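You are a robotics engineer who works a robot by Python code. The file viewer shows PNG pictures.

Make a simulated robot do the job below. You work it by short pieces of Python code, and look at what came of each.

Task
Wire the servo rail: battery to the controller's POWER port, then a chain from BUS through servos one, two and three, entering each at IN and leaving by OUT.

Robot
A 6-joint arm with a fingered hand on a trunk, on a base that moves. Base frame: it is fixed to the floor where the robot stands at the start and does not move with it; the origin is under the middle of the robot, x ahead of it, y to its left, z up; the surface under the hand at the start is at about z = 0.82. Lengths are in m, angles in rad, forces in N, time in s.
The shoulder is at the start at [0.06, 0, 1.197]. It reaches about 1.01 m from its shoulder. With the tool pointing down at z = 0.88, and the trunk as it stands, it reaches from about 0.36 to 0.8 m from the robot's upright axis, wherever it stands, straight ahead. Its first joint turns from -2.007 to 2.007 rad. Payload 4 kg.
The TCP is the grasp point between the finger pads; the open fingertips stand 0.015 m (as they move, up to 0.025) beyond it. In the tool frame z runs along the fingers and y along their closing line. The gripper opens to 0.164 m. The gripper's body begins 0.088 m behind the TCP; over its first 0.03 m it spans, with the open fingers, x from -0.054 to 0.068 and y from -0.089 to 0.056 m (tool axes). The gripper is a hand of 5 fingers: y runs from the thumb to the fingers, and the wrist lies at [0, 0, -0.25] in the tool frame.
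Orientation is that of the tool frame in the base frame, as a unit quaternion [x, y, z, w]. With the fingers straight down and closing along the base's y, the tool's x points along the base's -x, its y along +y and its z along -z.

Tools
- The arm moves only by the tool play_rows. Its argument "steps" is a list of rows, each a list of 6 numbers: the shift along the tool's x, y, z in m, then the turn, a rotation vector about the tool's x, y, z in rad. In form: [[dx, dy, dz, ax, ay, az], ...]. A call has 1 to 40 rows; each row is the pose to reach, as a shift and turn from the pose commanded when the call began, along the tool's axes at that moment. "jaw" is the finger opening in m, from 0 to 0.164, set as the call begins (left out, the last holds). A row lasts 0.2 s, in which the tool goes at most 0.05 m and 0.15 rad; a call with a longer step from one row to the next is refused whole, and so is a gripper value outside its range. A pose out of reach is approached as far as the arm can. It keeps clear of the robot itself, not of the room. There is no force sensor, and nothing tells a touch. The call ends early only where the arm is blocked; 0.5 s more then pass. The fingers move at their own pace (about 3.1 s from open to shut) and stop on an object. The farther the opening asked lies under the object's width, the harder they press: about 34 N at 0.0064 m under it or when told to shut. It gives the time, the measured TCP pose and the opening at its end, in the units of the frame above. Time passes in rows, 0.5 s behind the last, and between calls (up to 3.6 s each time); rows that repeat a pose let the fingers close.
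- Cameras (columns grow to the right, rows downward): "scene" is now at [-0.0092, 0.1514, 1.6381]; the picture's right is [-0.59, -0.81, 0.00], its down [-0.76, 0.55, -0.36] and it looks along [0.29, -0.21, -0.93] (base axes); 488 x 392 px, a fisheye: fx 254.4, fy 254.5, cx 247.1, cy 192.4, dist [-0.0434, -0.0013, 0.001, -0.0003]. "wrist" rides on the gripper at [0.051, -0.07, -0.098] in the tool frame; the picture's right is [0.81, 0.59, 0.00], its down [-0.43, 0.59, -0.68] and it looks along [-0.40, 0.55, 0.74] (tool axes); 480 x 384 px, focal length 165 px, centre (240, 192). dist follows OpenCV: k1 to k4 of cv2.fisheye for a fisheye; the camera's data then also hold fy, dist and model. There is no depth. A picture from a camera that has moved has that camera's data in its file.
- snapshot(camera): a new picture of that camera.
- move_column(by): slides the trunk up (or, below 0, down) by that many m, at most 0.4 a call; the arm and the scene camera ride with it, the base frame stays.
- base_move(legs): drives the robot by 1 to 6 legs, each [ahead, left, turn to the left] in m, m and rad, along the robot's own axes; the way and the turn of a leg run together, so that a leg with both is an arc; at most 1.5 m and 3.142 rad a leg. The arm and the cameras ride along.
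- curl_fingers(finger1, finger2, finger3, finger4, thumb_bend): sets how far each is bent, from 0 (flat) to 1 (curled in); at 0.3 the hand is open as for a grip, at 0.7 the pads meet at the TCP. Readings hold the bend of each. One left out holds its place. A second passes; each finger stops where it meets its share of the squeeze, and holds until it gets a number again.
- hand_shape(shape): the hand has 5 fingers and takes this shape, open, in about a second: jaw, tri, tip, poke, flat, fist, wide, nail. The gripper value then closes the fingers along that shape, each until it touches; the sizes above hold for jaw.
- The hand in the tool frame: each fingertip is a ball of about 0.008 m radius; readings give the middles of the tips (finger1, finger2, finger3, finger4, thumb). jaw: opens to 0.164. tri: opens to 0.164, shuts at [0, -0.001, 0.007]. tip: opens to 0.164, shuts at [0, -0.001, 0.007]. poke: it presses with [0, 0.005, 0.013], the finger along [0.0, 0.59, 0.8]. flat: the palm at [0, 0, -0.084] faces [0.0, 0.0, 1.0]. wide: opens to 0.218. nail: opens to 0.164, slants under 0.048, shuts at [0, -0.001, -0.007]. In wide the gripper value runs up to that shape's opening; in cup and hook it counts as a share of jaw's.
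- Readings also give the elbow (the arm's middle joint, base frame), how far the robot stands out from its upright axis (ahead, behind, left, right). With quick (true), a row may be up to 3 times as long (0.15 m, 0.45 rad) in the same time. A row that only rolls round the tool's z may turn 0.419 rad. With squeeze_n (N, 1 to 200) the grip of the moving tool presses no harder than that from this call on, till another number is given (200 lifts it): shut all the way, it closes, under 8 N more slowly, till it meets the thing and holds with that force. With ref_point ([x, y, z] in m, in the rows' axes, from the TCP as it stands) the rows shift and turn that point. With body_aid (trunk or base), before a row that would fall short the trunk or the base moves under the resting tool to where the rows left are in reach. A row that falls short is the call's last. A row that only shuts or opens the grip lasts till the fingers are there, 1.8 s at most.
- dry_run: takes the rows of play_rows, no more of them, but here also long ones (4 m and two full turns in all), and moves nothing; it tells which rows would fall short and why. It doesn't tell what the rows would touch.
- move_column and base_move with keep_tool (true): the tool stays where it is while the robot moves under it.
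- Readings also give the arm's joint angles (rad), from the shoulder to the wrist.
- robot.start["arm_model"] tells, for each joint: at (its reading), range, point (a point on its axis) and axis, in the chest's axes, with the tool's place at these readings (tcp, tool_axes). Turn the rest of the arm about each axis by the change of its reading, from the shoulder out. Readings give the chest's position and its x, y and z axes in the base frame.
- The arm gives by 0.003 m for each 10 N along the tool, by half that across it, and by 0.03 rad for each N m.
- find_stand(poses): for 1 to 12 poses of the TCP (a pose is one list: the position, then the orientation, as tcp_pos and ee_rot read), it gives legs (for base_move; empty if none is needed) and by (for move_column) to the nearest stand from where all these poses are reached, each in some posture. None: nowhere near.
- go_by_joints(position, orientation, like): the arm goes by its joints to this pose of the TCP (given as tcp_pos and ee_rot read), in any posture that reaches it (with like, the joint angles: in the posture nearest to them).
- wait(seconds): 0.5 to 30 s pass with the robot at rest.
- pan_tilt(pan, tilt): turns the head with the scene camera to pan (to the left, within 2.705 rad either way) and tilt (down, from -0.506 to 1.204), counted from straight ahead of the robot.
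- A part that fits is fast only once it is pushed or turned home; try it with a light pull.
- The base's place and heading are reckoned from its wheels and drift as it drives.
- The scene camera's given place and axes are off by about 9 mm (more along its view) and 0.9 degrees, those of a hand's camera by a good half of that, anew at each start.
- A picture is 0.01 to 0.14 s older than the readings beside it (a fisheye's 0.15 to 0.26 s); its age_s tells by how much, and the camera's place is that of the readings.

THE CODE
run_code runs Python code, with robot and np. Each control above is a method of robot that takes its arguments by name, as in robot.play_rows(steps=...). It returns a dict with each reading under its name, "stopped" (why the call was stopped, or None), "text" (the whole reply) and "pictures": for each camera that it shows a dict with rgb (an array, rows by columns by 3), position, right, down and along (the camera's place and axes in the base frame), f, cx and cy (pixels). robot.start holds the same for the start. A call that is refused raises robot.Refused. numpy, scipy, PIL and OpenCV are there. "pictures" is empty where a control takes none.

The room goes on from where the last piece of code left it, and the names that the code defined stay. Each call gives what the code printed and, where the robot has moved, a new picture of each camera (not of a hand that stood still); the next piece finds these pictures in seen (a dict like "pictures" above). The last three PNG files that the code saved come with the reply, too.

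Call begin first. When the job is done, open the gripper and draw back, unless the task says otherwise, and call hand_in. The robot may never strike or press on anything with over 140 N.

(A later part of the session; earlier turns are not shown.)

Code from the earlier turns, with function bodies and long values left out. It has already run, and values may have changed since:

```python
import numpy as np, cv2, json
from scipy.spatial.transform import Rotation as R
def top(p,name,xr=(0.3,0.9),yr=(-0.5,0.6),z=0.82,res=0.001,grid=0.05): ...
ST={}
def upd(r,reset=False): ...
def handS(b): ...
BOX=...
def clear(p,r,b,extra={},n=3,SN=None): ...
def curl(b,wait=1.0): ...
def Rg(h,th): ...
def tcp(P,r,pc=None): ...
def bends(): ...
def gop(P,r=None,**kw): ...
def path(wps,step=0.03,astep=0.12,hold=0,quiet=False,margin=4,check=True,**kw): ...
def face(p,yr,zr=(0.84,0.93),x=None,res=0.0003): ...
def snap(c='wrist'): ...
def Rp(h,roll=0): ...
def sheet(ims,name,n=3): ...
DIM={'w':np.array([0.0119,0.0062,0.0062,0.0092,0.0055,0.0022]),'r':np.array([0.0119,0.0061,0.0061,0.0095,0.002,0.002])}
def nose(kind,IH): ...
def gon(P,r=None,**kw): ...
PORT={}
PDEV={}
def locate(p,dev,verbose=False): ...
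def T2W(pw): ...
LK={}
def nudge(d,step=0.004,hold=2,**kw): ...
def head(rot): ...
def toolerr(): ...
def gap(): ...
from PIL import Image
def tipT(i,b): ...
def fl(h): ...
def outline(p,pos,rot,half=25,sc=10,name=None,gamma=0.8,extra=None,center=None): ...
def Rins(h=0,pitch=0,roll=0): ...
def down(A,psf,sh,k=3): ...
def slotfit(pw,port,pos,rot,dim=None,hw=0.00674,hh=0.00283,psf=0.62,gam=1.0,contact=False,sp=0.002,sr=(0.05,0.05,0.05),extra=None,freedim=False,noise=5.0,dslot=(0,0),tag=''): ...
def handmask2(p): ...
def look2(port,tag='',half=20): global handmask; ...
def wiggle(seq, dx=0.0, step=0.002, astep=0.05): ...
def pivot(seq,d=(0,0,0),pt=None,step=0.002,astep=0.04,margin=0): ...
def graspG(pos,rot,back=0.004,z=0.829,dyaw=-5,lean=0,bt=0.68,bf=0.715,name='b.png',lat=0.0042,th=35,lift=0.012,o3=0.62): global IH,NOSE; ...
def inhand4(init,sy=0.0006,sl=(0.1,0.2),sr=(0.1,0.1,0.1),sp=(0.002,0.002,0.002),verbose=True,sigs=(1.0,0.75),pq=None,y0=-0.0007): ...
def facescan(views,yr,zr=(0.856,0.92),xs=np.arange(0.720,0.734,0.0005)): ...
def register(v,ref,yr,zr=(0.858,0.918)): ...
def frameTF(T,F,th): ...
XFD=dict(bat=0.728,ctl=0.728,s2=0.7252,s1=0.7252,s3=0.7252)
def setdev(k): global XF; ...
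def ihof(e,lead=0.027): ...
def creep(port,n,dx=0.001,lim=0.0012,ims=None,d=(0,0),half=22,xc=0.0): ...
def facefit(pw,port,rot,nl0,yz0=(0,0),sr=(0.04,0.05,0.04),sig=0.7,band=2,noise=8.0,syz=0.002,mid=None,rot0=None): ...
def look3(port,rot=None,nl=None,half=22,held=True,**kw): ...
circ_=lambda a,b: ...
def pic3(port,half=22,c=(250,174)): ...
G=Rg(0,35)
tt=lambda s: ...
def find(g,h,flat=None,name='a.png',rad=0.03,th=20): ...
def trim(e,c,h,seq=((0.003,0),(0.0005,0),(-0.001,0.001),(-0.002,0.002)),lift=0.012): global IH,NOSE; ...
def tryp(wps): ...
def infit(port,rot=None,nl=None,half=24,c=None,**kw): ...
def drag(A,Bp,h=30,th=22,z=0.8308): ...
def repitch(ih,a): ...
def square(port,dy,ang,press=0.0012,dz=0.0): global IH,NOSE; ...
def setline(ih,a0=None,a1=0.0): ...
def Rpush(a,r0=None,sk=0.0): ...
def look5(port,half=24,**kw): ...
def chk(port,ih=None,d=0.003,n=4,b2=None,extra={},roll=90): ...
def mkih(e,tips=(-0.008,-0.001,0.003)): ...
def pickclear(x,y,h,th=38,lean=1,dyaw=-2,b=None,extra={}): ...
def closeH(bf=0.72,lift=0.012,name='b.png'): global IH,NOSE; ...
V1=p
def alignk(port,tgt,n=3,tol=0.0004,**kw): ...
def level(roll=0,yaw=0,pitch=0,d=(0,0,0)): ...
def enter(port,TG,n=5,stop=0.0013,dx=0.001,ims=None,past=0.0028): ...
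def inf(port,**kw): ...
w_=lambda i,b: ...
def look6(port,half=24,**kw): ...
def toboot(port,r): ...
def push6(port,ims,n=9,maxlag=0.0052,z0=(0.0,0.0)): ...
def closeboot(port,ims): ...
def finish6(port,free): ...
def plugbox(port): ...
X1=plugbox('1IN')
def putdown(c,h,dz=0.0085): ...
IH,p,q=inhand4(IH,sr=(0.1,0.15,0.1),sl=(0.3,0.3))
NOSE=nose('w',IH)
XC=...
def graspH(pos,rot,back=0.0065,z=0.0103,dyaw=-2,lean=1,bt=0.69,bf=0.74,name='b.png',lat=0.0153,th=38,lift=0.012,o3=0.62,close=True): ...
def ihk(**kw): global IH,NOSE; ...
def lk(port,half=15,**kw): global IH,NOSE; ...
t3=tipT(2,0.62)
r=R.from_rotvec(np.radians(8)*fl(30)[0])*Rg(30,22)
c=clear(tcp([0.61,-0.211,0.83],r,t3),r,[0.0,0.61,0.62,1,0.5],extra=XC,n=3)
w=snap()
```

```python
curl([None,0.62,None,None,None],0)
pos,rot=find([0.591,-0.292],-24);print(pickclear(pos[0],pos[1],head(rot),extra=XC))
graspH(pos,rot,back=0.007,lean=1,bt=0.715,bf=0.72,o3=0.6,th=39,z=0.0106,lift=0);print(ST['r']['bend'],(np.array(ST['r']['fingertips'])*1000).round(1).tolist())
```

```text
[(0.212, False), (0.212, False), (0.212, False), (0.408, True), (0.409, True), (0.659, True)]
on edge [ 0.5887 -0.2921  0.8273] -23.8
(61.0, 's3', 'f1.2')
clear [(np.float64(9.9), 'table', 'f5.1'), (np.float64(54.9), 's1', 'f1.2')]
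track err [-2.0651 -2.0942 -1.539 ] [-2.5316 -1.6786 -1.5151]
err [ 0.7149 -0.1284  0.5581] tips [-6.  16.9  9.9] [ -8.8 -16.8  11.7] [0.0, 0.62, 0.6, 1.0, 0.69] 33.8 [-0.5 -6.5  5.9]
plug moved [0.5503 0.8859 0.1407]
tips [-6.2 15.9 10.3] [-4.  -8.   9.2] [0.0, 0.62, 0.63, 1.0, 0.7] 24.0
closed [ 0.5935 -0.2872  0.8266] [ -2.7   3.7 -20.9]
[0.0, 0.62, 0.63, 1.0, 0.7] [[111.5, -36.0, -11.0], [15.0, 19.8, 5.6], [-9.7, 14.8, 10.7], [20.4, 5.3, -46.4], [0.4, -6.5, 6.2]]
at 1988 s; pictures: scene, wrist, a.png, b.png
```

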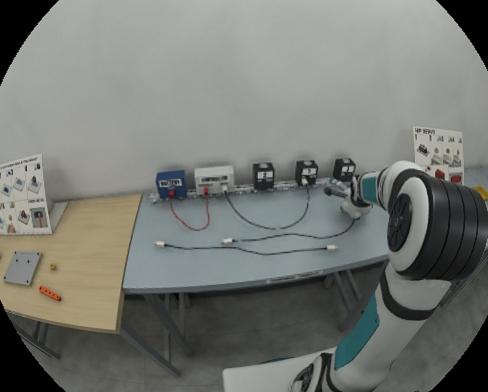

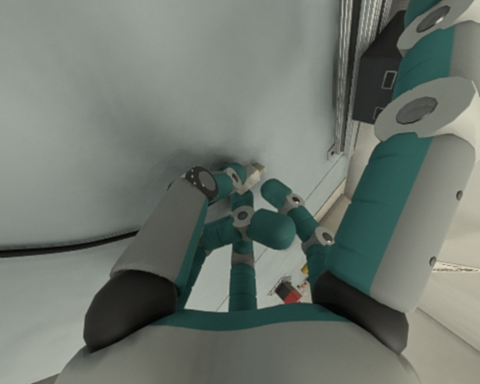

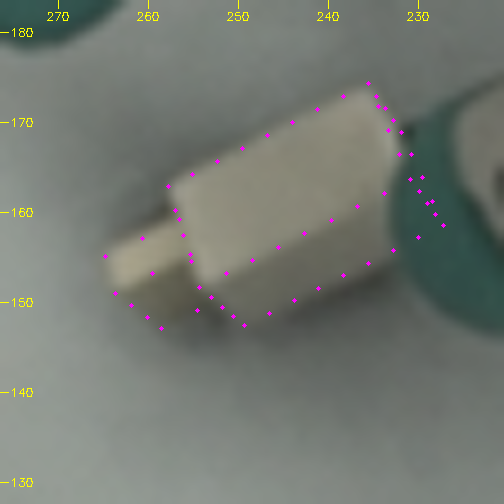

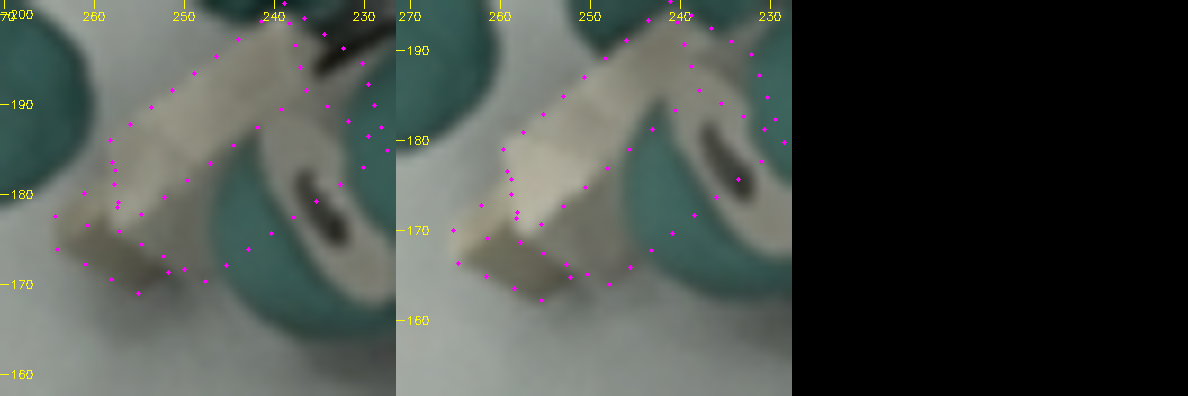

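```python
nudge([0,0,0.006],margin=-5)
ims=[ihk()]
for b2 in (0.595,0.57,0.545):
    curl([None,b2,None,None,None],0);ims.append(ihk())
upd(robot.wait(seconds=3));ims.append(ihk())
sheet(ims,'a.png',5)
BH=bends();print([(ro,chk('1OUT',extra=X1,n=3,roll=ro)) for ro in (90,86)])
```

```text
in hand: tips in plug [-9.5 -0.7  4.4] line [-0.6  3.3] rpy [10.6  7.   0.2] nose [31.4 -3.7 -8.4] rms 6.5 gap 24.0
      [0.0, 0.62, 0.63, 1.0, 0.7] [-10.2  14.5  10.7   0.4  -6.5   6.2]
in hand: tips in plug [-9.2 -0.7  3.5] line [ 0.7 -3.2] rpy [19.8  4.8  3.5] nose [30.8 -2.7 -6.4] rms 6.2 gap 23.3
      [0.0, 0.59, 0.62, 1.0, 0.72] [-10.8  14.9  11.3  -0.7  -5.3   5.6]
in hand: tips in plug [-8.6 -0.7  3.3] line [1.5 1.8] rpy [11.2  6.2  3.2] nose [30.4 -1.4 -7. ] rms 5.1 gap 25.6
      [0.0, 0.56, 0.64, 1.0, 0.69] [-10.3  14.4  10.9   0.4  -8.4   6.2]
in hand: tips in plug [-9.4 -0.9  3.8] line [ 0.8 -0.6] rpy [15.4  6.2  2.3] nose [30.8 -3.2 -7.5] rms 5.7 gap 25.4
      [0.0, 0.54, 0.63, 1.0, 0.71] [-11.3  15.9  11.   -0.2  -6.3   5.8]
in hand: tips in plug [-9.  -0.7  3.6] line [ 1.7 -2.3] rpy [17.2  5.5  3.1] nose [30.6 -3.1 -6.9] rms 6.1 gap 25.4
      [0.0, 0.54, 0.63, 1.0, 0.71] [-11.3  15.9  11.   -0.2  -6.3   5.8]
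[(90, [(5.5, 'rail', 'f2.2'), (5.6, 'table', 'f3.0'), (8.9, 's1', 'f2.2')]), (86, [(7.4, 'rail', 'f2.2'), (8.9, 'table', 'f3.0'), (9.6, 's1', 'f2.2')])]
at 1994 s; pictures: scene, wrist, a.png
```

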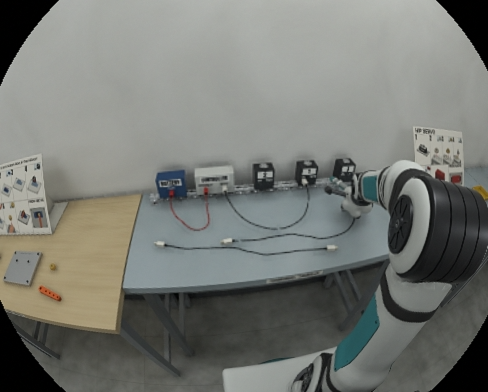

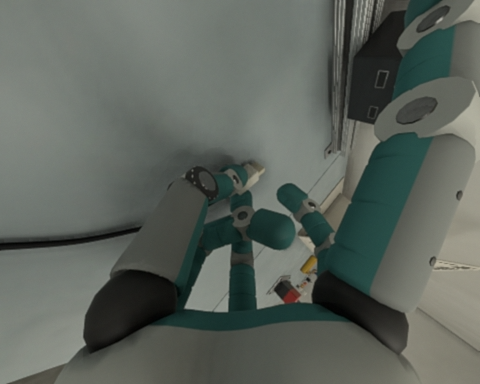

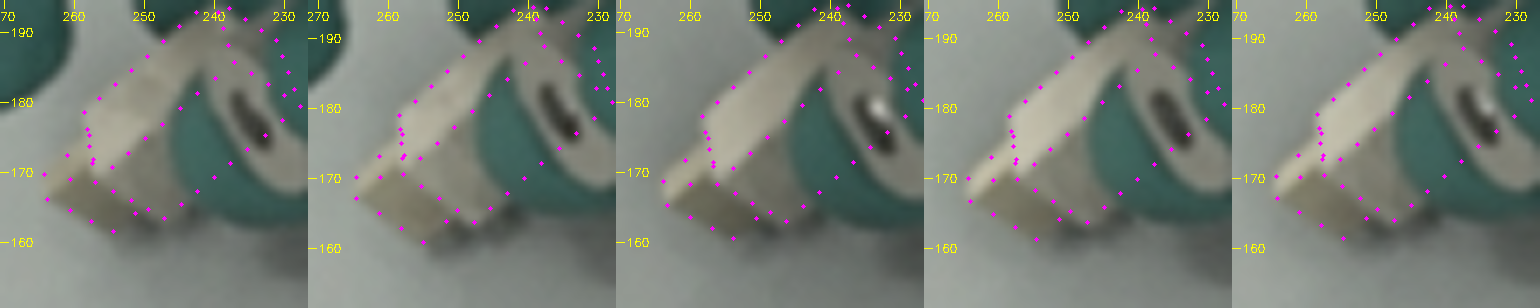

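```python
ims=[]
for i in range(4):
    curl([None,0.55,None,None,None],0);ims.append(ihk())
    e_=(G*IH[1]).as_euler('xyz',degrees=True)
    if e_[0]>20 or LK['q']['tips'][4][1]>-0.0042: break
sheet(ims,'a.png',4)
BH=bends();print([(ro,chk('1OUT',extra=X1,n=3,roll=ro)) for ro in (90,86)])
```

```text
in hand: tips in plug [-8.8 -0.5  2.1] line [ 1.5 -0.1] rpy [14.7  6.3  3. ] nose [30.3 -1.8 -6.5] rms 6.3 gap 24.5
      [0.0, 0.55, 0.63, 1.0, 0.7] [-10.9  13.5  11.2  -0.2  -8.    6.3]
in hand: tips in plug [-9.1 -0.8  4.2] line [2.2 0.3] rpy [16.5  5.6  3.8] nose [30.4 -2.4 -6.6] rms 6.1 gap 24.6
      [0.0, 0.55, 0.63, 1.0, 0.71] [-10.9  15.5  10.5   0.3  -5.7   4.8]
in hand: tips in plug [-9.1 -0.7  4.2] line [2.4 0.4] rpy [16.5  5.6  3.9] nose [30.4 -2.4 -6.6] rms 6.7 gap 24.6
      [0.0, 0.55, 0.63, 1.0, 0.71] [-10.9  15.5  10.5   0.3  -5.7   4.8]
in hand: tips in plug [-9.1 -0.8  4.2] line [2.1 0.3] rpy [16.6  5.9  3.8] nose [30.4 -2.4 -6.7] rms 6.2 gap 24.6
      [0.0, 0.55, 0.63, 1.0, 0.71] [-10.9  15.5  10.5   0.3  -5.7   4.8]
[(90, [(5.2, 'table', 'f3.0'), (5.7, 'rail', 'f2.2'), (8.1, 's1', 'f2.2')]), (86, [(7.5, 'rail', 'f2.2'), (8.4, 'table', 'f3.0'), (8.9, 's1', 'f2.2')])]
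at 1998 s; pictures: scene, wrist, a.png
```

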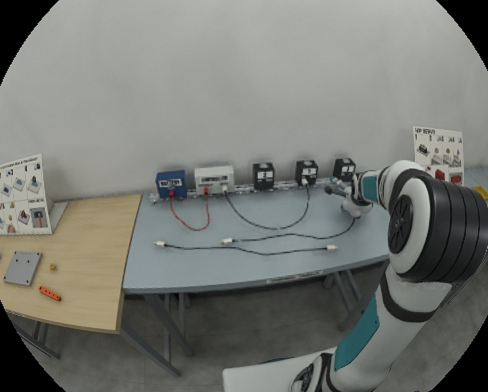

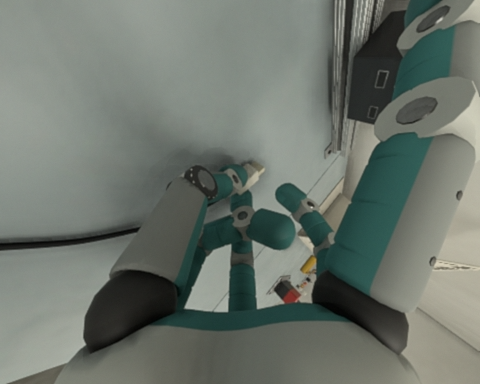

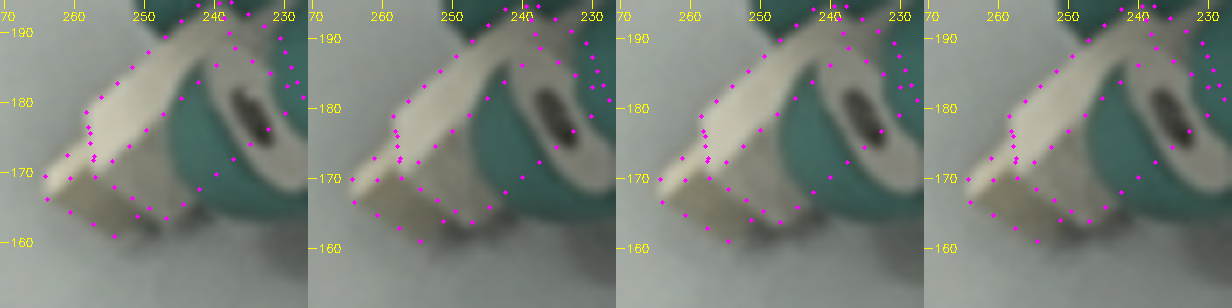

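```python
ims=[]
for b2 in (0.565,0.545,0.565,0.545,0.56):
    curl([None,b2,None,None,None],0);ims.append(ihk())
    e_=(G*IH[1]).as_euler('xyz',degrees=True)
    if e_[0]>19.5 or LK['q']['tips'][4][1]>-0.0042: break
sheet(ims,'a.png',5)
BH=bends();print([(ro,chk('1OUT',extra=X1,n=3,roll=ro)) for ro in (90,86)])
```

```text
in hand: tips in plug [-8.6 -1.   3.1] line [2.4 1.8] rpy [19.4  4.3  6. ] nose [29.6 -0.5 -5.2] rms 6.6 gap 23.7
      [0.0, 0.56, 0.63, 1.0, 0.68] [-11.1  13.8  11.5  -0.2  -5.9   4.2]
in hand: tips in plug [-8.8 -0.9  3.3] line [2.4 0.3] rpy [17.8  5.6  3.3] nose [30.1 -2.6 -6.1] rms 7.1 gap 24.1
      [0.0, 0.54, 0.62, 1.0, 0.72] [-11.3  14.8  10.8   0.1  -5.6   5. ]
in hand: tips in plug [-9.5 -0.7  3.6] line [-0.3  1. ] rpy [11.   7.9  1.5] nose [30.5 -2.4 -8.2] rms 5.1 gap 24.6
      [0.0, 0.56, 0.63, 1.0, 0.69] [-10.5  14.   10.3  -0.3  -8.    6.1]
in hand: tips in plug [-8.5 -0.9  3.1] line [-1.7  2.3] rpy [12.6  9.  -0.8] nose [30.7 -5.  -9. ] rms 6.4 gap 23.3
      [0.0, 0.54, 0.62, 1.0, 0.7] [-10.8  14.8  11.8  -0.1  -5.4   7.2]
in hand: tips in plug [-8.7 -0.4  3.1] line [3.6 0.8] rpy [12.3  5.5  7.6] nose [29.4  2.3 -5.5] rms 5.4 gap 23.9
      [0.0, 0.56, 0.64, 1.0, 0.67] [-9.1 12.   9.7  0.1 -9.5  4.8]
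[(90, [(4.8, 'rail', 'f2.2'), (5.0, 'table', 'f3.0'), (5.3, 's1', 'f2.2')]), (86, [(5.6, 'rail', 'f2.2'), (6.4, 's1', 'f2.2'), (7.9, 'table', 'f3.0')])]
at 2003 s; pictures: scene, wrist, a.png
```

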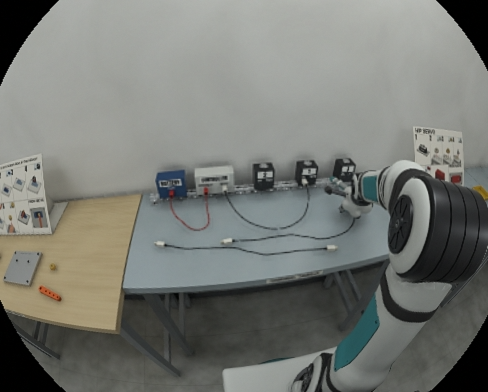

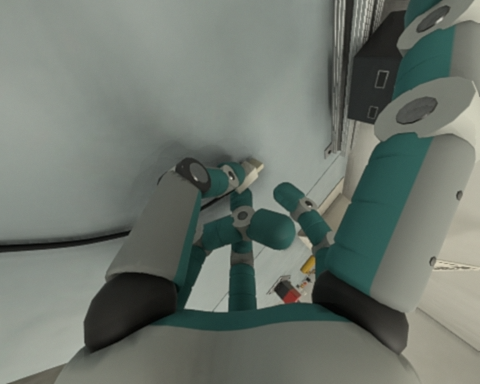

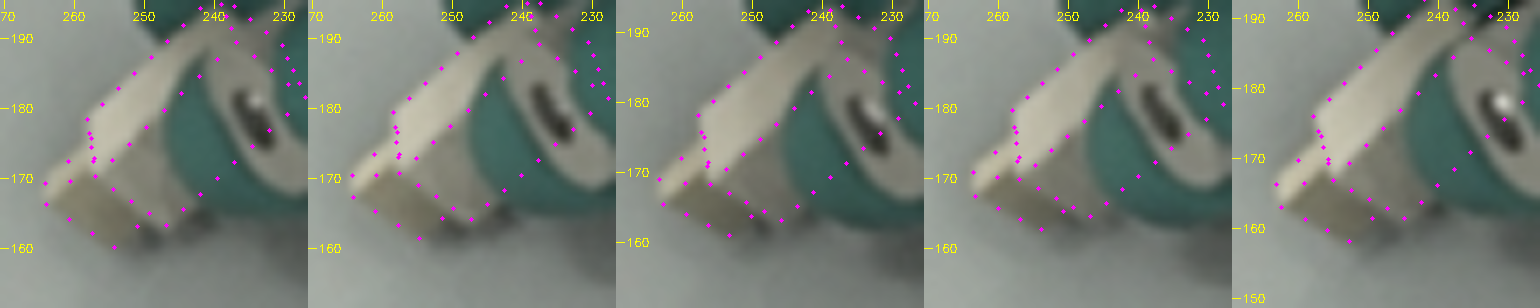

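```python
def walk(port,extra,n=12,b=(0.54,0.555),need=8.0,roll=87):
    global BH,IH,NOSE
    for i in range(n):
        curl([None,b[i%2],None,None,None],0);IH,p,q=inhand4(IH,sr=(0.12,0.08,0.08),sl=(0.2,0.2),verbose=False);NOSE=nose('w',IH);BH=bends()
        c=chk(port,extra=extra,n=2,roll=roll);t=q['tips'];m=IH[1].inv().apply((t[2]+t[4])/2-IH[0])
        print((G*IH[1]).as_euler('xyz',degrees=True).round(0),(m*1000).round(1),(t[4][1:]*1000).round(1),gap(),c)
        if c[0][0]>=need or t[4][1]>-0.004 or gap()<21: break
    outline(q,*IH,22,9,'a.png')
walk('1OUT',X1)
```

```text
[12.  5.  7.] [-8.9 -0.7  3.2] [-9.5  4.8] 24.9 [(2.1, 'rail', 'f2.2'), (6.5, 'table', 'f3.0')]
[12.  5.  8.] [-8.8 -0.7  3.2] [-9.5  4.8] 24.9 [(2.9, 'rail', 'f2.2'), (6.8, 'table', 'f3.0')]
[12.  5.  7.] [-8.9 -0.7  3.3] [-9.5  4.8] 24.9 [(2.9, 'rail', 'f2.2'), (6.7, 'table', 'f3.0')]
[12.  5.  8.] [-8.9 -0.7  3.3] [-9.5  4.8] 24.9 [(2.9, 'rail', 'f2.2'), (6.7, 'table', 'f3.0')]
[12.  5.  8.] [-8.8 -0.7  3.2] [-9.5  4.8] 24.9 [(2.1, 'rail', 'f2.2'), (6.8, 'table', 'f3.0')]
[12.  5.  7.] [-8.9 -0.6  3.3] [-9.5  4.8] 24.9 [(3.0, 'rail', 'f2.2'), (6.8, 'table', 'f3.0')]
[13.  5.  8.] [-8.7 -0.8  3.1] [-9.5  4.8] 24.9 [(2.0, 'rail', 'f2.2'), (7.0, 'table', 'f3.0')]
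[12.  5.  8.] [-8.8 -0.8  3.2] [-9.5  4.8] 24.9 [(2.0, 'rail', 'f2.2'), (6.6, 'table', 'f3.0')]
[12.  5.  8.] [-8.8 -0.8  3.2] [-9.5  4.8] 24.9 [(1.9, 'rail', 'f2.2'), (6.7, 'table', 'f3.0')]
[12.  5.  8.] [-8.8 -0.7  3.2] [-9.5  4.8] 24.9 [(2.8, 'rail', 'f2.2'), (6.6, 'table', 'f3.0')]
[13.  5.  8.] [-8.7 -0.8  3.2] [-9.5  4.8] 24.9 [(2.7, 'rail', 'f2.2'), (7.0, 'table', 'f3.0')]
[13.  5.  8.] [-8.7 -0.8  3.2] [-9.5  4.8] 24.9 [(3.5, 'rail', 'f2.2'), (6.8, 'table', 'f3.0')]
at 2014 s; pictures: scene, wrist, a.png
```

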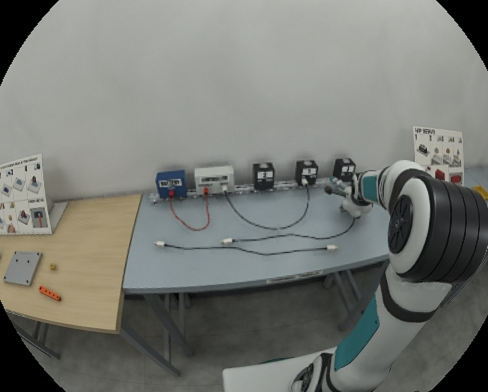

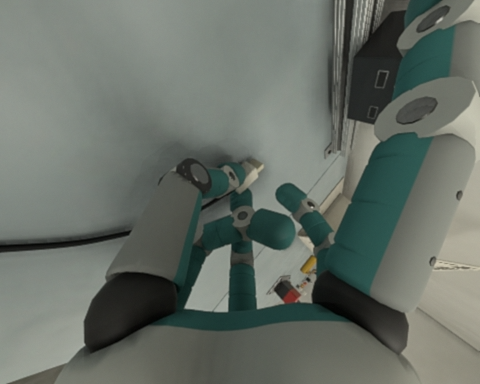

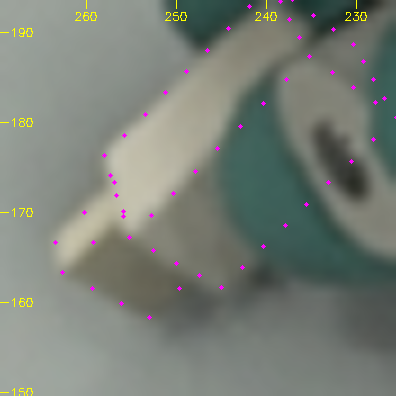

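```python
def chk2(port,b2,rpy,extra={},d=0.003,ih=None):
    ih=IH if ih is None else ih;r=R.from_euler('xyz',rpy,degrees=True)*ih[1].inv();P=PORT[port].copy();P[0]=XFD[PDEV[port]];P[2]=0.869;b=list(BH);b[1]=b2
    S,N=handS(b);m=[i for i in range(len(N)) if N[i] not in('f5.2','f3.2')]
    return [(float(x[0]),x[1],x[2]) for x in clear(tcp(P+[d,0,0],r,nose('w',ih)),r,None,SN=(S[m],[N[i] for i in m]),n=3,extra=extra)]
for b2 in (0.55,0.565,0.58,0.64):
    for rpy in ((86,0,0),(86,2,-3)): print(b2,rpy,chk2('1OUT',b2,rpy,X1))
print(PORT['1OUT'],BOX['s1'],BOX['rail'])
w=snap();Image.fromarray(face(V1,(-0.26,-0.10),(0.81,0.935),x=0.733,res=0.0003)).save('a.png')
```

```text
0.55 (86, 0, 0) [(3.7, 'rail', 'f2.2'), (7.3, 's1', 'f2.2'), (7.6, 'table', 'f3.0')]
0.55 (86, 2, -3) [(5.8, 'rail', 'f2.2'), (7.4, 's1', 'f2.2'), (10.3, 'table', 'f3.0')]
0.565 (86, 0, 0) [(5.6, 's1', 'f2.2'), (6.1, 'rail', 'f2.2'), (7.6, 'table', 'f3.0')]
0.565 (86, 2, -3) [(5.8, 's1', 'f2.2'), (8.0, 'rail', 'f2.2'), (10.3, 'table', 'f3.0')]
0.58 (86, 0, 0) [(4.2, 's1', 'f2.2'), (7.6, 'table', 'f3.0'), (8.2, 'rail', 'f2.2')]
0.58 (86, 2, -3) [(4.7, 's1', 'f2.2'), (10.2, 'rail', 'f2.2'), (10.3, 'table', 'f3.0')]
0.64 (86, 0, 0) [(3.7, 's1', 'f2.2'), (7.6, 'table', 'f3.0'), (15.5, 'rail', 'f2.1')]
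0.64 (86, 2, -3) [(4.8, 's1', 'f2.2'), (10.3, 'table', 'f3.0'), (17.9, 'rail', 'f2.2')]
[ 0.7252 -0.1695  0.8681] ([0.7245, -0.186, 0.84], [0.777, -0.118, 0.928]) ([0.733, -0.42, 0.82], [0.78, 0.42, 0.847])
at 2014 s; pictures: a.png
```

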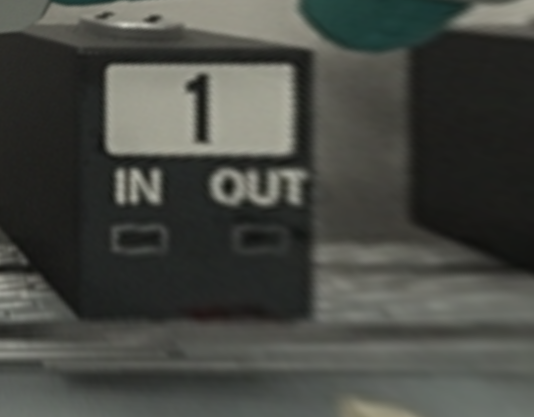

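```python
BOX['rail']=([0.733,-0.42,0.82],[0.78,0.42,0.842])
nudge([0,0,0.035],step=0.008,hold=0)
P=PORT['1OUT'];r1=Rins(-10,12,45);r2=Rins(0,4,82)
path([(tcp([0.645,-0.225,0.895],r1,NOSE),r1),(tcp(P+[-0.04,0,0.008],r2,NOSE),r2)],step=0.012,astep=0.08,hold=2)
ihk(sr=(0.08,0.15,0.08));BH=bends()
print(chk2('1OUT',BH[1],(86,1.5,0),X1))
gon(P+[-0.018,0.002,0.004],Rins(0,2,86),step=0.008,astep=0.05,hold=2)
LK['c']=(255,168)
sheet([lk('1OUT',half=25,sr=(0.06,0.1,0.08))],'a.png',1)
```

```text
t 2019.2 p [ 0.6523 -0.182   0.8826] err [-0.0027 -0.0028 -0.0011] rerr [ 0.0034  0.0013 -0.002 ] w 0.1016 stop None J [0.681, 0.511, 0.0, 1.655, 1.26, 1.321, 0.637]
in hand: tips in plug [-8.  -1.7  3.3] line [ 6.2 -6.1] rpy [18.7  1.6  8.6] nose [28.5  3.8 -3.2] rms 7.2 gap 24.9
      [0.0, 0.55, 0.64, 1.0, 0.67] [-9.7 12.9  9.6  0.1 -9.5  4.8]
[(7.1, 'rail', 'f2.2'), (7.9, 's1', 'f2.2'), (12.9, 'wall', 'f1.2')]
t 2020.3 p [ 0.6761 -0.1793  0.8769] err [-0.002  -0.002  -0.0008] rerr [-0.0022  0.0021 -0.0037] w 0.1016 stop None J [0.649, 0.571, 0.0, 1.553, 1.222, 1.321, 0.656]
e -20.5 -0.9 -0.7 | ray 24.9 -51.2 | rpy 86.5 2.8 -0.1 | lag -3.9 -4.7 -1.0 | tips -7.9 -2.0 3.4 gap 24.9 th -9.5 4.8 cmdx 678.0
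at 2020 s; pictures: scene, wrist, a.png
```

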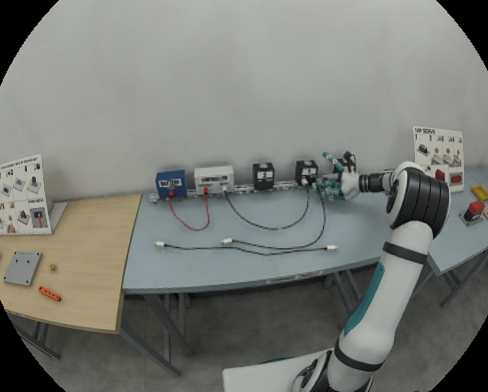

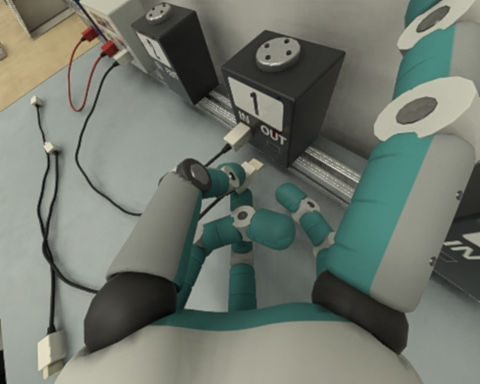

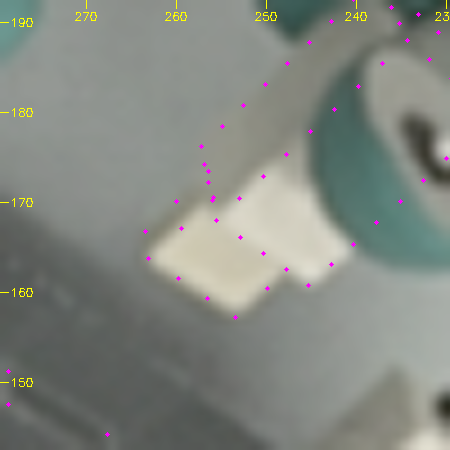

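```python
level(roll=88.5,pitch=1,d=np.array([-0.005,0,0])-LK['e'])
LK['c']=(257,163)
ims=[lk('1OUT')]
enter('1OUT',np.zeros(3),n=4,ims=ims,stop=0.0012)
sheet(ims,'a.png',3)
```

```text
e -4.0 -0.2 -0.2 | ray 4.8 -9.0 | rpy 88.3 -0.2 0.0 | lag -2.9 -4.9 -2.0 | tips -7.8 -2.0 3.2 gap 24.9 th -9.5 4.8 cmdx 693.4
e -3.0 -0.3 0.2 | ray 3.4 -6.3 | rpy 87.9 0.4 0.5 | lag -2.9 -5.2 -1.5 | tips -7.8 -2.2 3.0 gap 24.9 th -9.5 4.8 cmdx 694.4
e -2.0 0.3 0.1 | ray 2.8 -4.2 | rpy 87.9 0.2 0.5 | lag -2.8 -4.8 -1.5 | tips -7.7 -2.1 3.0 gap 24.9 th -9.5 4.8 cmdx 695.4
e -1.3 -0.1 -0.2 | ray 1.5 -3.0 | rpy 87.6 1.1 0.7 | lag -3.1 -5.1 -1.3 | tips -7.7 -2.2 3.0 gap 24.9 th -9.5 4.8 cmdx 696.4
e -1.2 0.0 -0.2 | ray 1.6 -3.0 | rpy 88.5 1.2 -0.5 | lag -3.7 -4.8 -1.4 | tips -7.3 -2.0 3.4 gap 24.9 th -9.5 4.8 cmdx 697.4
at 2025 s; pictures: scene, wrist, a.png
```

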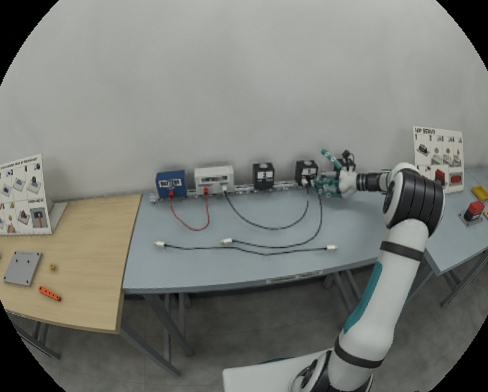

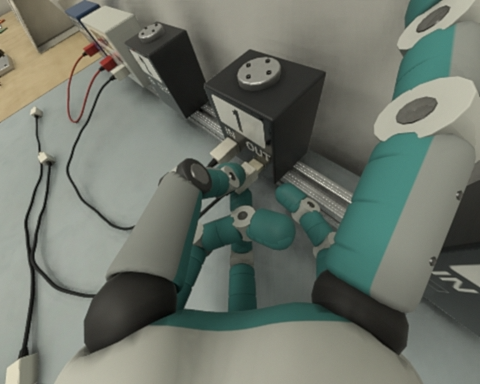

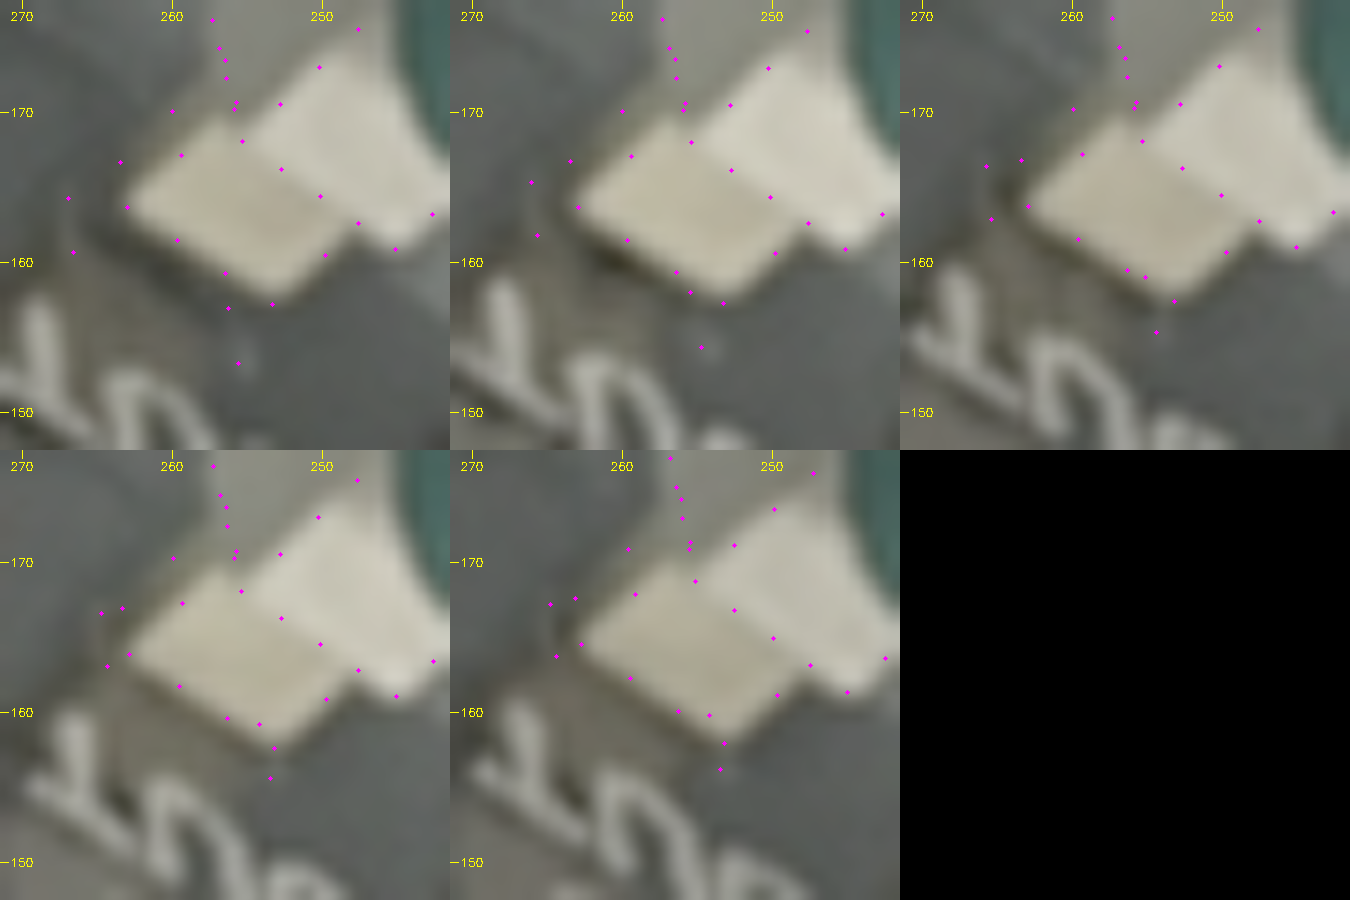

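```python
TG=np.array([-0.00125,-0.0016,0.0025])
nudge([-0.003,0,0]);nudge([0,-0.0016,0.0027]);ims=[lk('1OUT')]
enter('1OUT',TG,n=4,ims=ims,stop=0.001)
sheet(ims,'a.png',3)
```

```text
e -2.6 -1.2 3.2 | ray 2.0 -2.5 | rpy 87.8 0.8 0.3 | lag -2.5 -4.7 -0.9 | tips -7.8 -2.1 3.1 gap 24.9 th -9.5 4.8 cmdx 694.4
e -2.6 -1.2 3.2 | ray 2.0 -2.6 | rpy 88.0 0.9 0.3 | lag -2.8 -4.5 -0.4 | tips -7.8 -2.2 3.1 gap 24.9 th -9.5 4.8 cmdx 694.6
e -2.7 -1.3 1.9 | ray 2.1 -4.0 | rpy 88.0 1.0 0.7 | lag -3.0 -4.4 -1.2 | tips -7.8 -2.2 3.0 gap 24.9 th -9.5 4.8 cmdx 694.8
e -2.7 -1.3 2.0 | ray 2.1 -4.0 | rpy 88.0 0.8 0.4 | lag -3.2 -4.2 -1.5 | tips -7.8 -2.1 3.1 gap 24.9 th -9.5 4.8 cmdx 695.0
e -1.7 -1.5 2.6 | ray 0.6 -1.1 | rpy 87.9 1.0 0.7 | lag -2.3 -4.2 -1.2 | tips -7.8 -2.1 3.1 gap 24.9 th -9.5 4.8 cmdx 695.2
at 2029 s; pictures: scene, wrist, a.png
```

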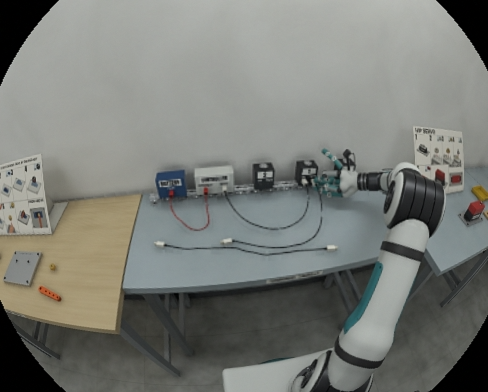

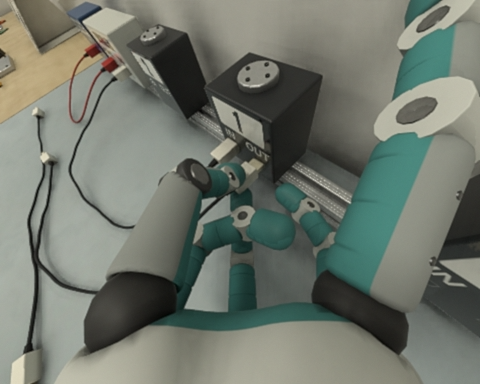

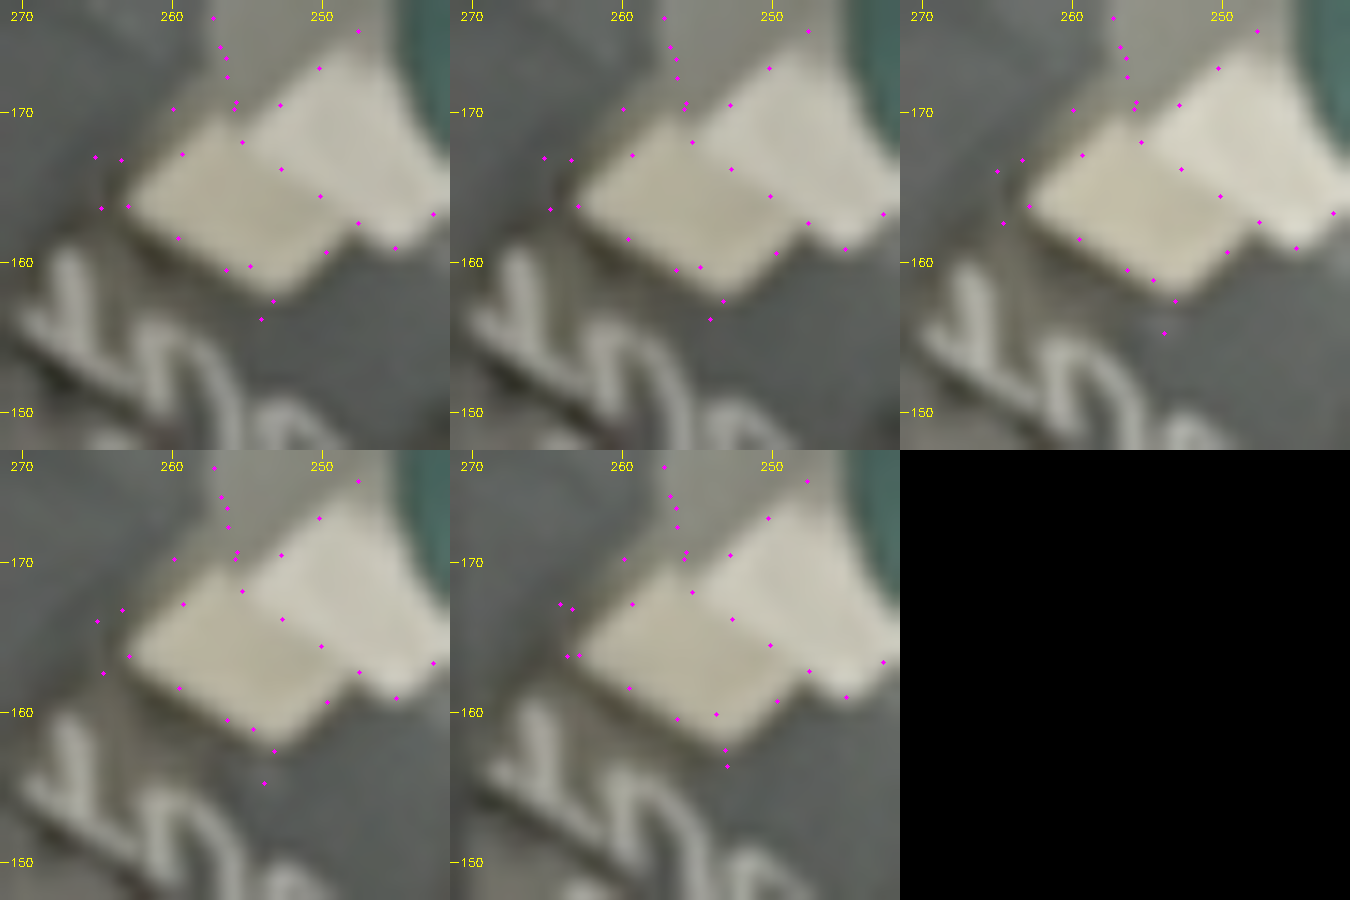

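```python
def vis(port,**kw):
    # rolled (DV) frame, held
    p=snap();pw=locate(p,PDEV[port]);tp_,tr=T2W(pw);t=p['tips'];mid=tp_+tr.apply((t[2]+t[4])/2)
    pos,rot,nl,yz,rms,d=facefit(pw,port,LK['rot'],LK['nl'],rot0=Rp(0,90),**{'sr':(0.04,0.06,0.03),'syz':0.0003,**kw});D0=DIM['w'];DIM['w']=d
    im=outline(pw,pos,rot,17,13,center=LK['c'],gamma=0.7);DIM['w']=D0
    f=lambda v:' '.join('%.1f'%x for x in v)
    print('visible %.2f'%(nl*1000),'yz',f(yz*1000),'| rpy',f((rot*Rp(0,-90)).as_euler('xyz',degrees=True)),'rms %.1f'%rms,'| lag',f((tp_-ST['cp'])*1000),'| tool',f(tp_*1000),'| tips',f(rot.inv().apply(mid-pos)*1000),'th',f(t[4][1:]*1000),gap())
    LK.update(pw=pw,tp=tp_,tr=tr,rot=rot,pos=pos,nl=nl,im=im,tips=t,mid=mid);return im
LK['rot']=LK['tr']*IH[1];LK['nl']=0.009;LK['c']=(254,166)
ims=[vis('1OUT')]
for i in range(3):
    nudge([0.001,0,0]);ims.append(vis('1OUT'))
    if toolerr()[0]<-0.0042: break
sheet(ims,'a.png',4)
```

```text
visible 10.05 yz 0.5 -0.9 | rpy 2.0 4.9 0.7 rms 9.1 | lag -2.4 -4.2 -1.2 | tool 692.8 -183.1 878.6 | tips -10.2 3.0 7.0 th -9.5 4.8 24.9
visible 9.72 yz -0.1 -0.8 | rpy 2.3 5.3 0.0 rms 8.5 | lag -2.5 -4.6 -1.5 | tool 693.7 -183.4 878.2 | tips -9.6 2.5 7.1 th -9.5 4.8 24.9
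visible 9.36 yz -0.4 -0.6 | rpy 2.7 4.5 1.7 rms 8.5 | lag -3.1 -5.5 -1.1 | tool 694.1 -184.3 878.6 | tips -9.7 3.1 6.8 th -9.5 4.8 24.9
visible 8.80 yz -0.1 -0.4 | rpy 3.4 3.8 0.7 rms 7.5 | lag -3.1 -5.4 -1.1 | tool 695.1 -184.2 878.6 | tips -9.4 3.7 7.2 th -9.5 4.8 24.5
at 2031 s; pictures: scene, wrist, a.png
```

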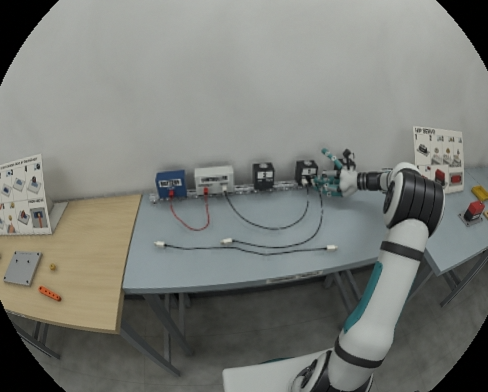

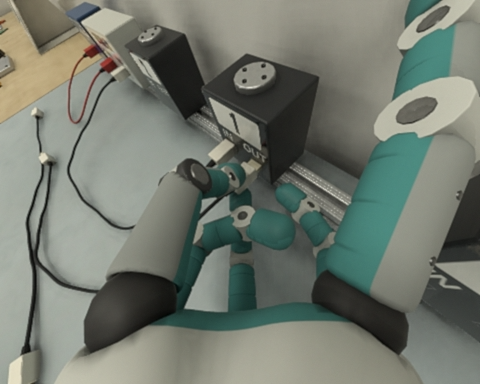

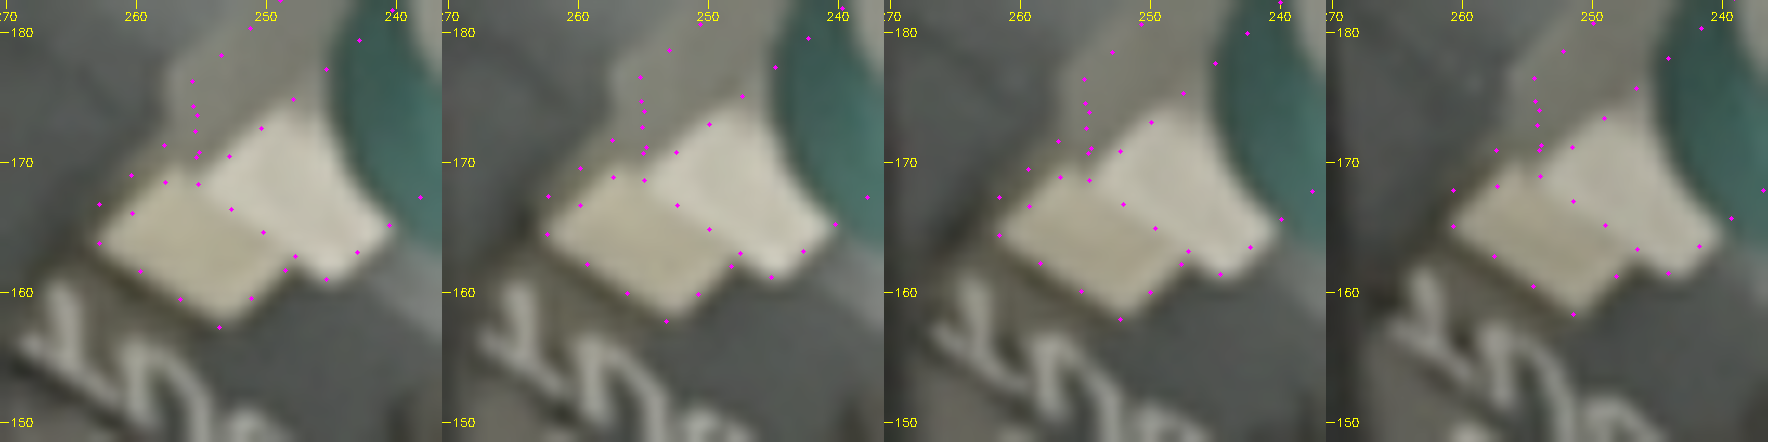

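```python
def work(port,n,look,target,free,ims,lim=0.0022,amp=2.5):
    for i in range(n):
        lag=free-toolerr()[0];dx=float(np.clip(lim-lag,0.0002,0.001))
        N=ST['cp']+ST['cR'].apply(NOSE)
        wiggle([(0,0,amp,0,0.7),(0,0,-amp,0,-0.7),(0,0,amp*0.6,0,0),(0.4*dx*1000*LK.get('ly',0),0,0,0,0)],dx=dx);ims.append(look(port))
        if LK['nl']<target: break
LK['ly']=1;ims=[];work('1OUT',3,vis,0.0068,-0.0025,ims)
sheet(ims,'a.png',3)
```

```text
visible 7.79 yz 0.1 -0.0 | rpy 4.4 3.5 -0.2 rms 8.1 | lag -3.3 -4.7 -0.6 | tool 695.9 -183.1 879.1 | tips -9.4 3.4 6.1 th -8.1 4.2 23.7
visible 7.47 yz 0.1 -0.0 | rpy 3.9 3.5 0.1 rms 7.8 | lag -3.4 -5.0 -0.6 | tool 696.8 -183.0 879.2 | tips -8.9 3.4 5.9 th -8.1 4.2 23.7
visible 6.77 yz 0.3 0.1 | rpy 3.1 1.3 1.0 rms 7.5 | lag -3.5 -4.7 -0.9 | tool 697.7 -182.3 878.8 | tips -8.7 3.9 4.9 th -8.1 4.2 23.7
at 2036 s; pictures: scene, wrist, a.png
```

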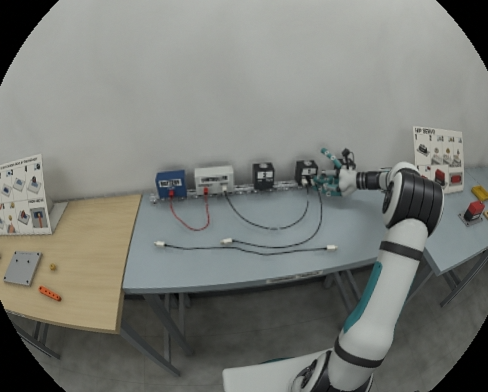

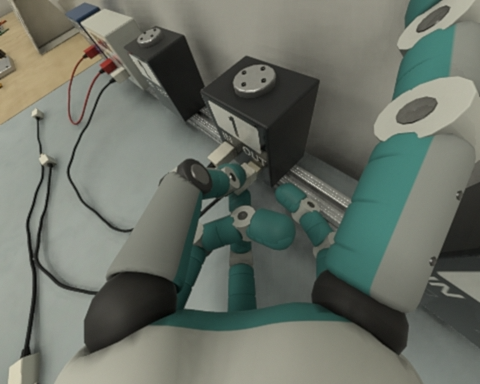

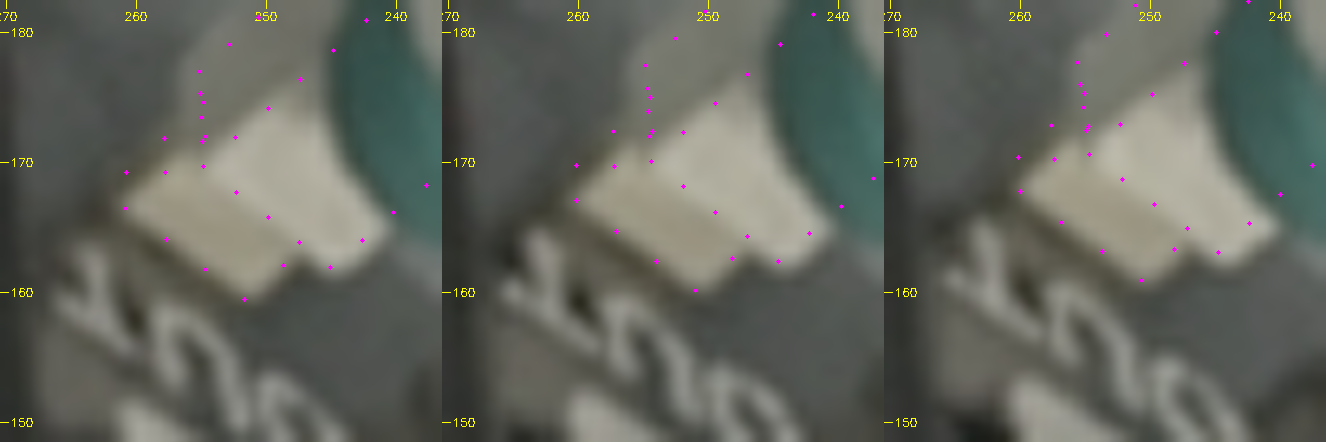

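```python
ims=[];work('1OUT',1,vis,0.0062,-0.0025,ims)
nudge([-0.0007,0,0])
curl([None,None,0.585,None,0.66],0)
LK['c']=(248,172);ims.append(vis('1OUT'));sheet(ims,'a.png',2)
def pushopts(port,extra,aa,b2s,sks=(0,)):
    P=PORT[port];b=bends();b[2]=0.68;b[4]=0.70
    for a in aa:
        for sk in sks:
            r=Rpush(a,sk=sk);L=r.apply(tipT(4,0.70)-tipT(2,0.66))
            for b2 in b2s:
                b[1]=b2;print(a,sk,b2,(L/np.linalg.norm(L)).round(2),r.apply([0,0,1]).round(2),[(float(x[0]),x[1],x[2]) for x in clear(tcp(P+[-0.030,0,0],r),r,b,extra=extra)],tryp([(tcp(P+[-0.042,0,0],r),r),(tcp(P+[-0.024,0,0],r),r)])[:22])
pushopts('1OUT',X1,(0,-12,-24),(0.5,0.55,0.65))
```

```text
visible 6.56 yz 0.2 0.0 | rpy 3.6 3.7 -1.0 rms 7.6 | lag -4.0 -4.5 -0.8 | tool 698.2 -181.8 879.0 | tips -8.3 2.4 6.1 th -8.1 4.2 25.1
visible 5.97 yz 0.4 -0.4 | rpy 4.1 9.7 3.2 rms 10.3 | lag -2.0 -3.3 -1.3 | tool 699.5 -180.6 878.4 | tips -10.7 -4.0 3.1 th -15.6 6.7 44.8
0 0 0.5 [-0.    0.28  0.96] [ 0.61  0.76 -0.24] [(2.6, 'table', 'f3.0'), (2.7, 'rail', 'f2.2'), (8.6, 's3', 'f2.0')] every row is in reach
0 0 0.55 [-0.    0.28  0.96] [ 0.61  0.76 -0.24] [(2.6, 'table', 'f3.0'), (3.4, 's1', 'f2.2'), (7.1, 'rail', 'f2.1')] every row is in reach
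0 0 0.65 [-0.    0.28  0.96] [ 0.61  0.76 -0.24] [(2.6, 'table', 'f3.0'), (4.7, 's1', 'f2.2'), (17.8, '1IN', 'f5.2')] every row is in reach
-12 0 0.5 [-0.    0.47  0.88] [ 0.61  0.69 -0.39] [(8.6, 's3', 'f2.0'), (10.5, 'rail', 'f2.2'), (12.6, 's1', 'f2.2')] every row is in reach
-12 0 0.55 [-0.    0.47  0.88] [ 0.61  0.69 -0.39] [(5.2, 's1', 'f2.2'), (13.5, 'table', 'f3.0'), (14.0, 'rail', 'f2.2')] every row is in reach
-12 0 0.65 [-0.    0.47  0.88] [ 0.61  0.69 -0.39] [(4.7, 's1', 'f2.2'), (13.5, 'table', 'f3.0'), (16.1, '1IN', 'f5.2')] every row is in reach
-24 0 0.5 [-0.    0.65  0.76] [ 0.61  0.6  -0.52] [(12.1, 's3', 'f2.0'), (13.4, 's1', 'f2.2'), (14.6, '1IN', 'f5.2')] every row is in reach
-24 0 0.55 [-0.    0.65  0.76] [ 0.61  0.6  -0.52] [(5.7, 's1', 'f2.2'), (14.6, '1IN', 'f5.2'), (17.6, '1INc', 'f5.2')] every row is in reach
-24 0 0.65 [-0.    0.65  0.76] [ 0.61  0.6  -0.52] [(4.7, 's1', 'f2.2'), (14.6, '1IN', 'f5.2'), (17.6, '1INc', 'f5.2')] every row is in reach
at 2040 s; pictures: scene, wrist, a.png
```

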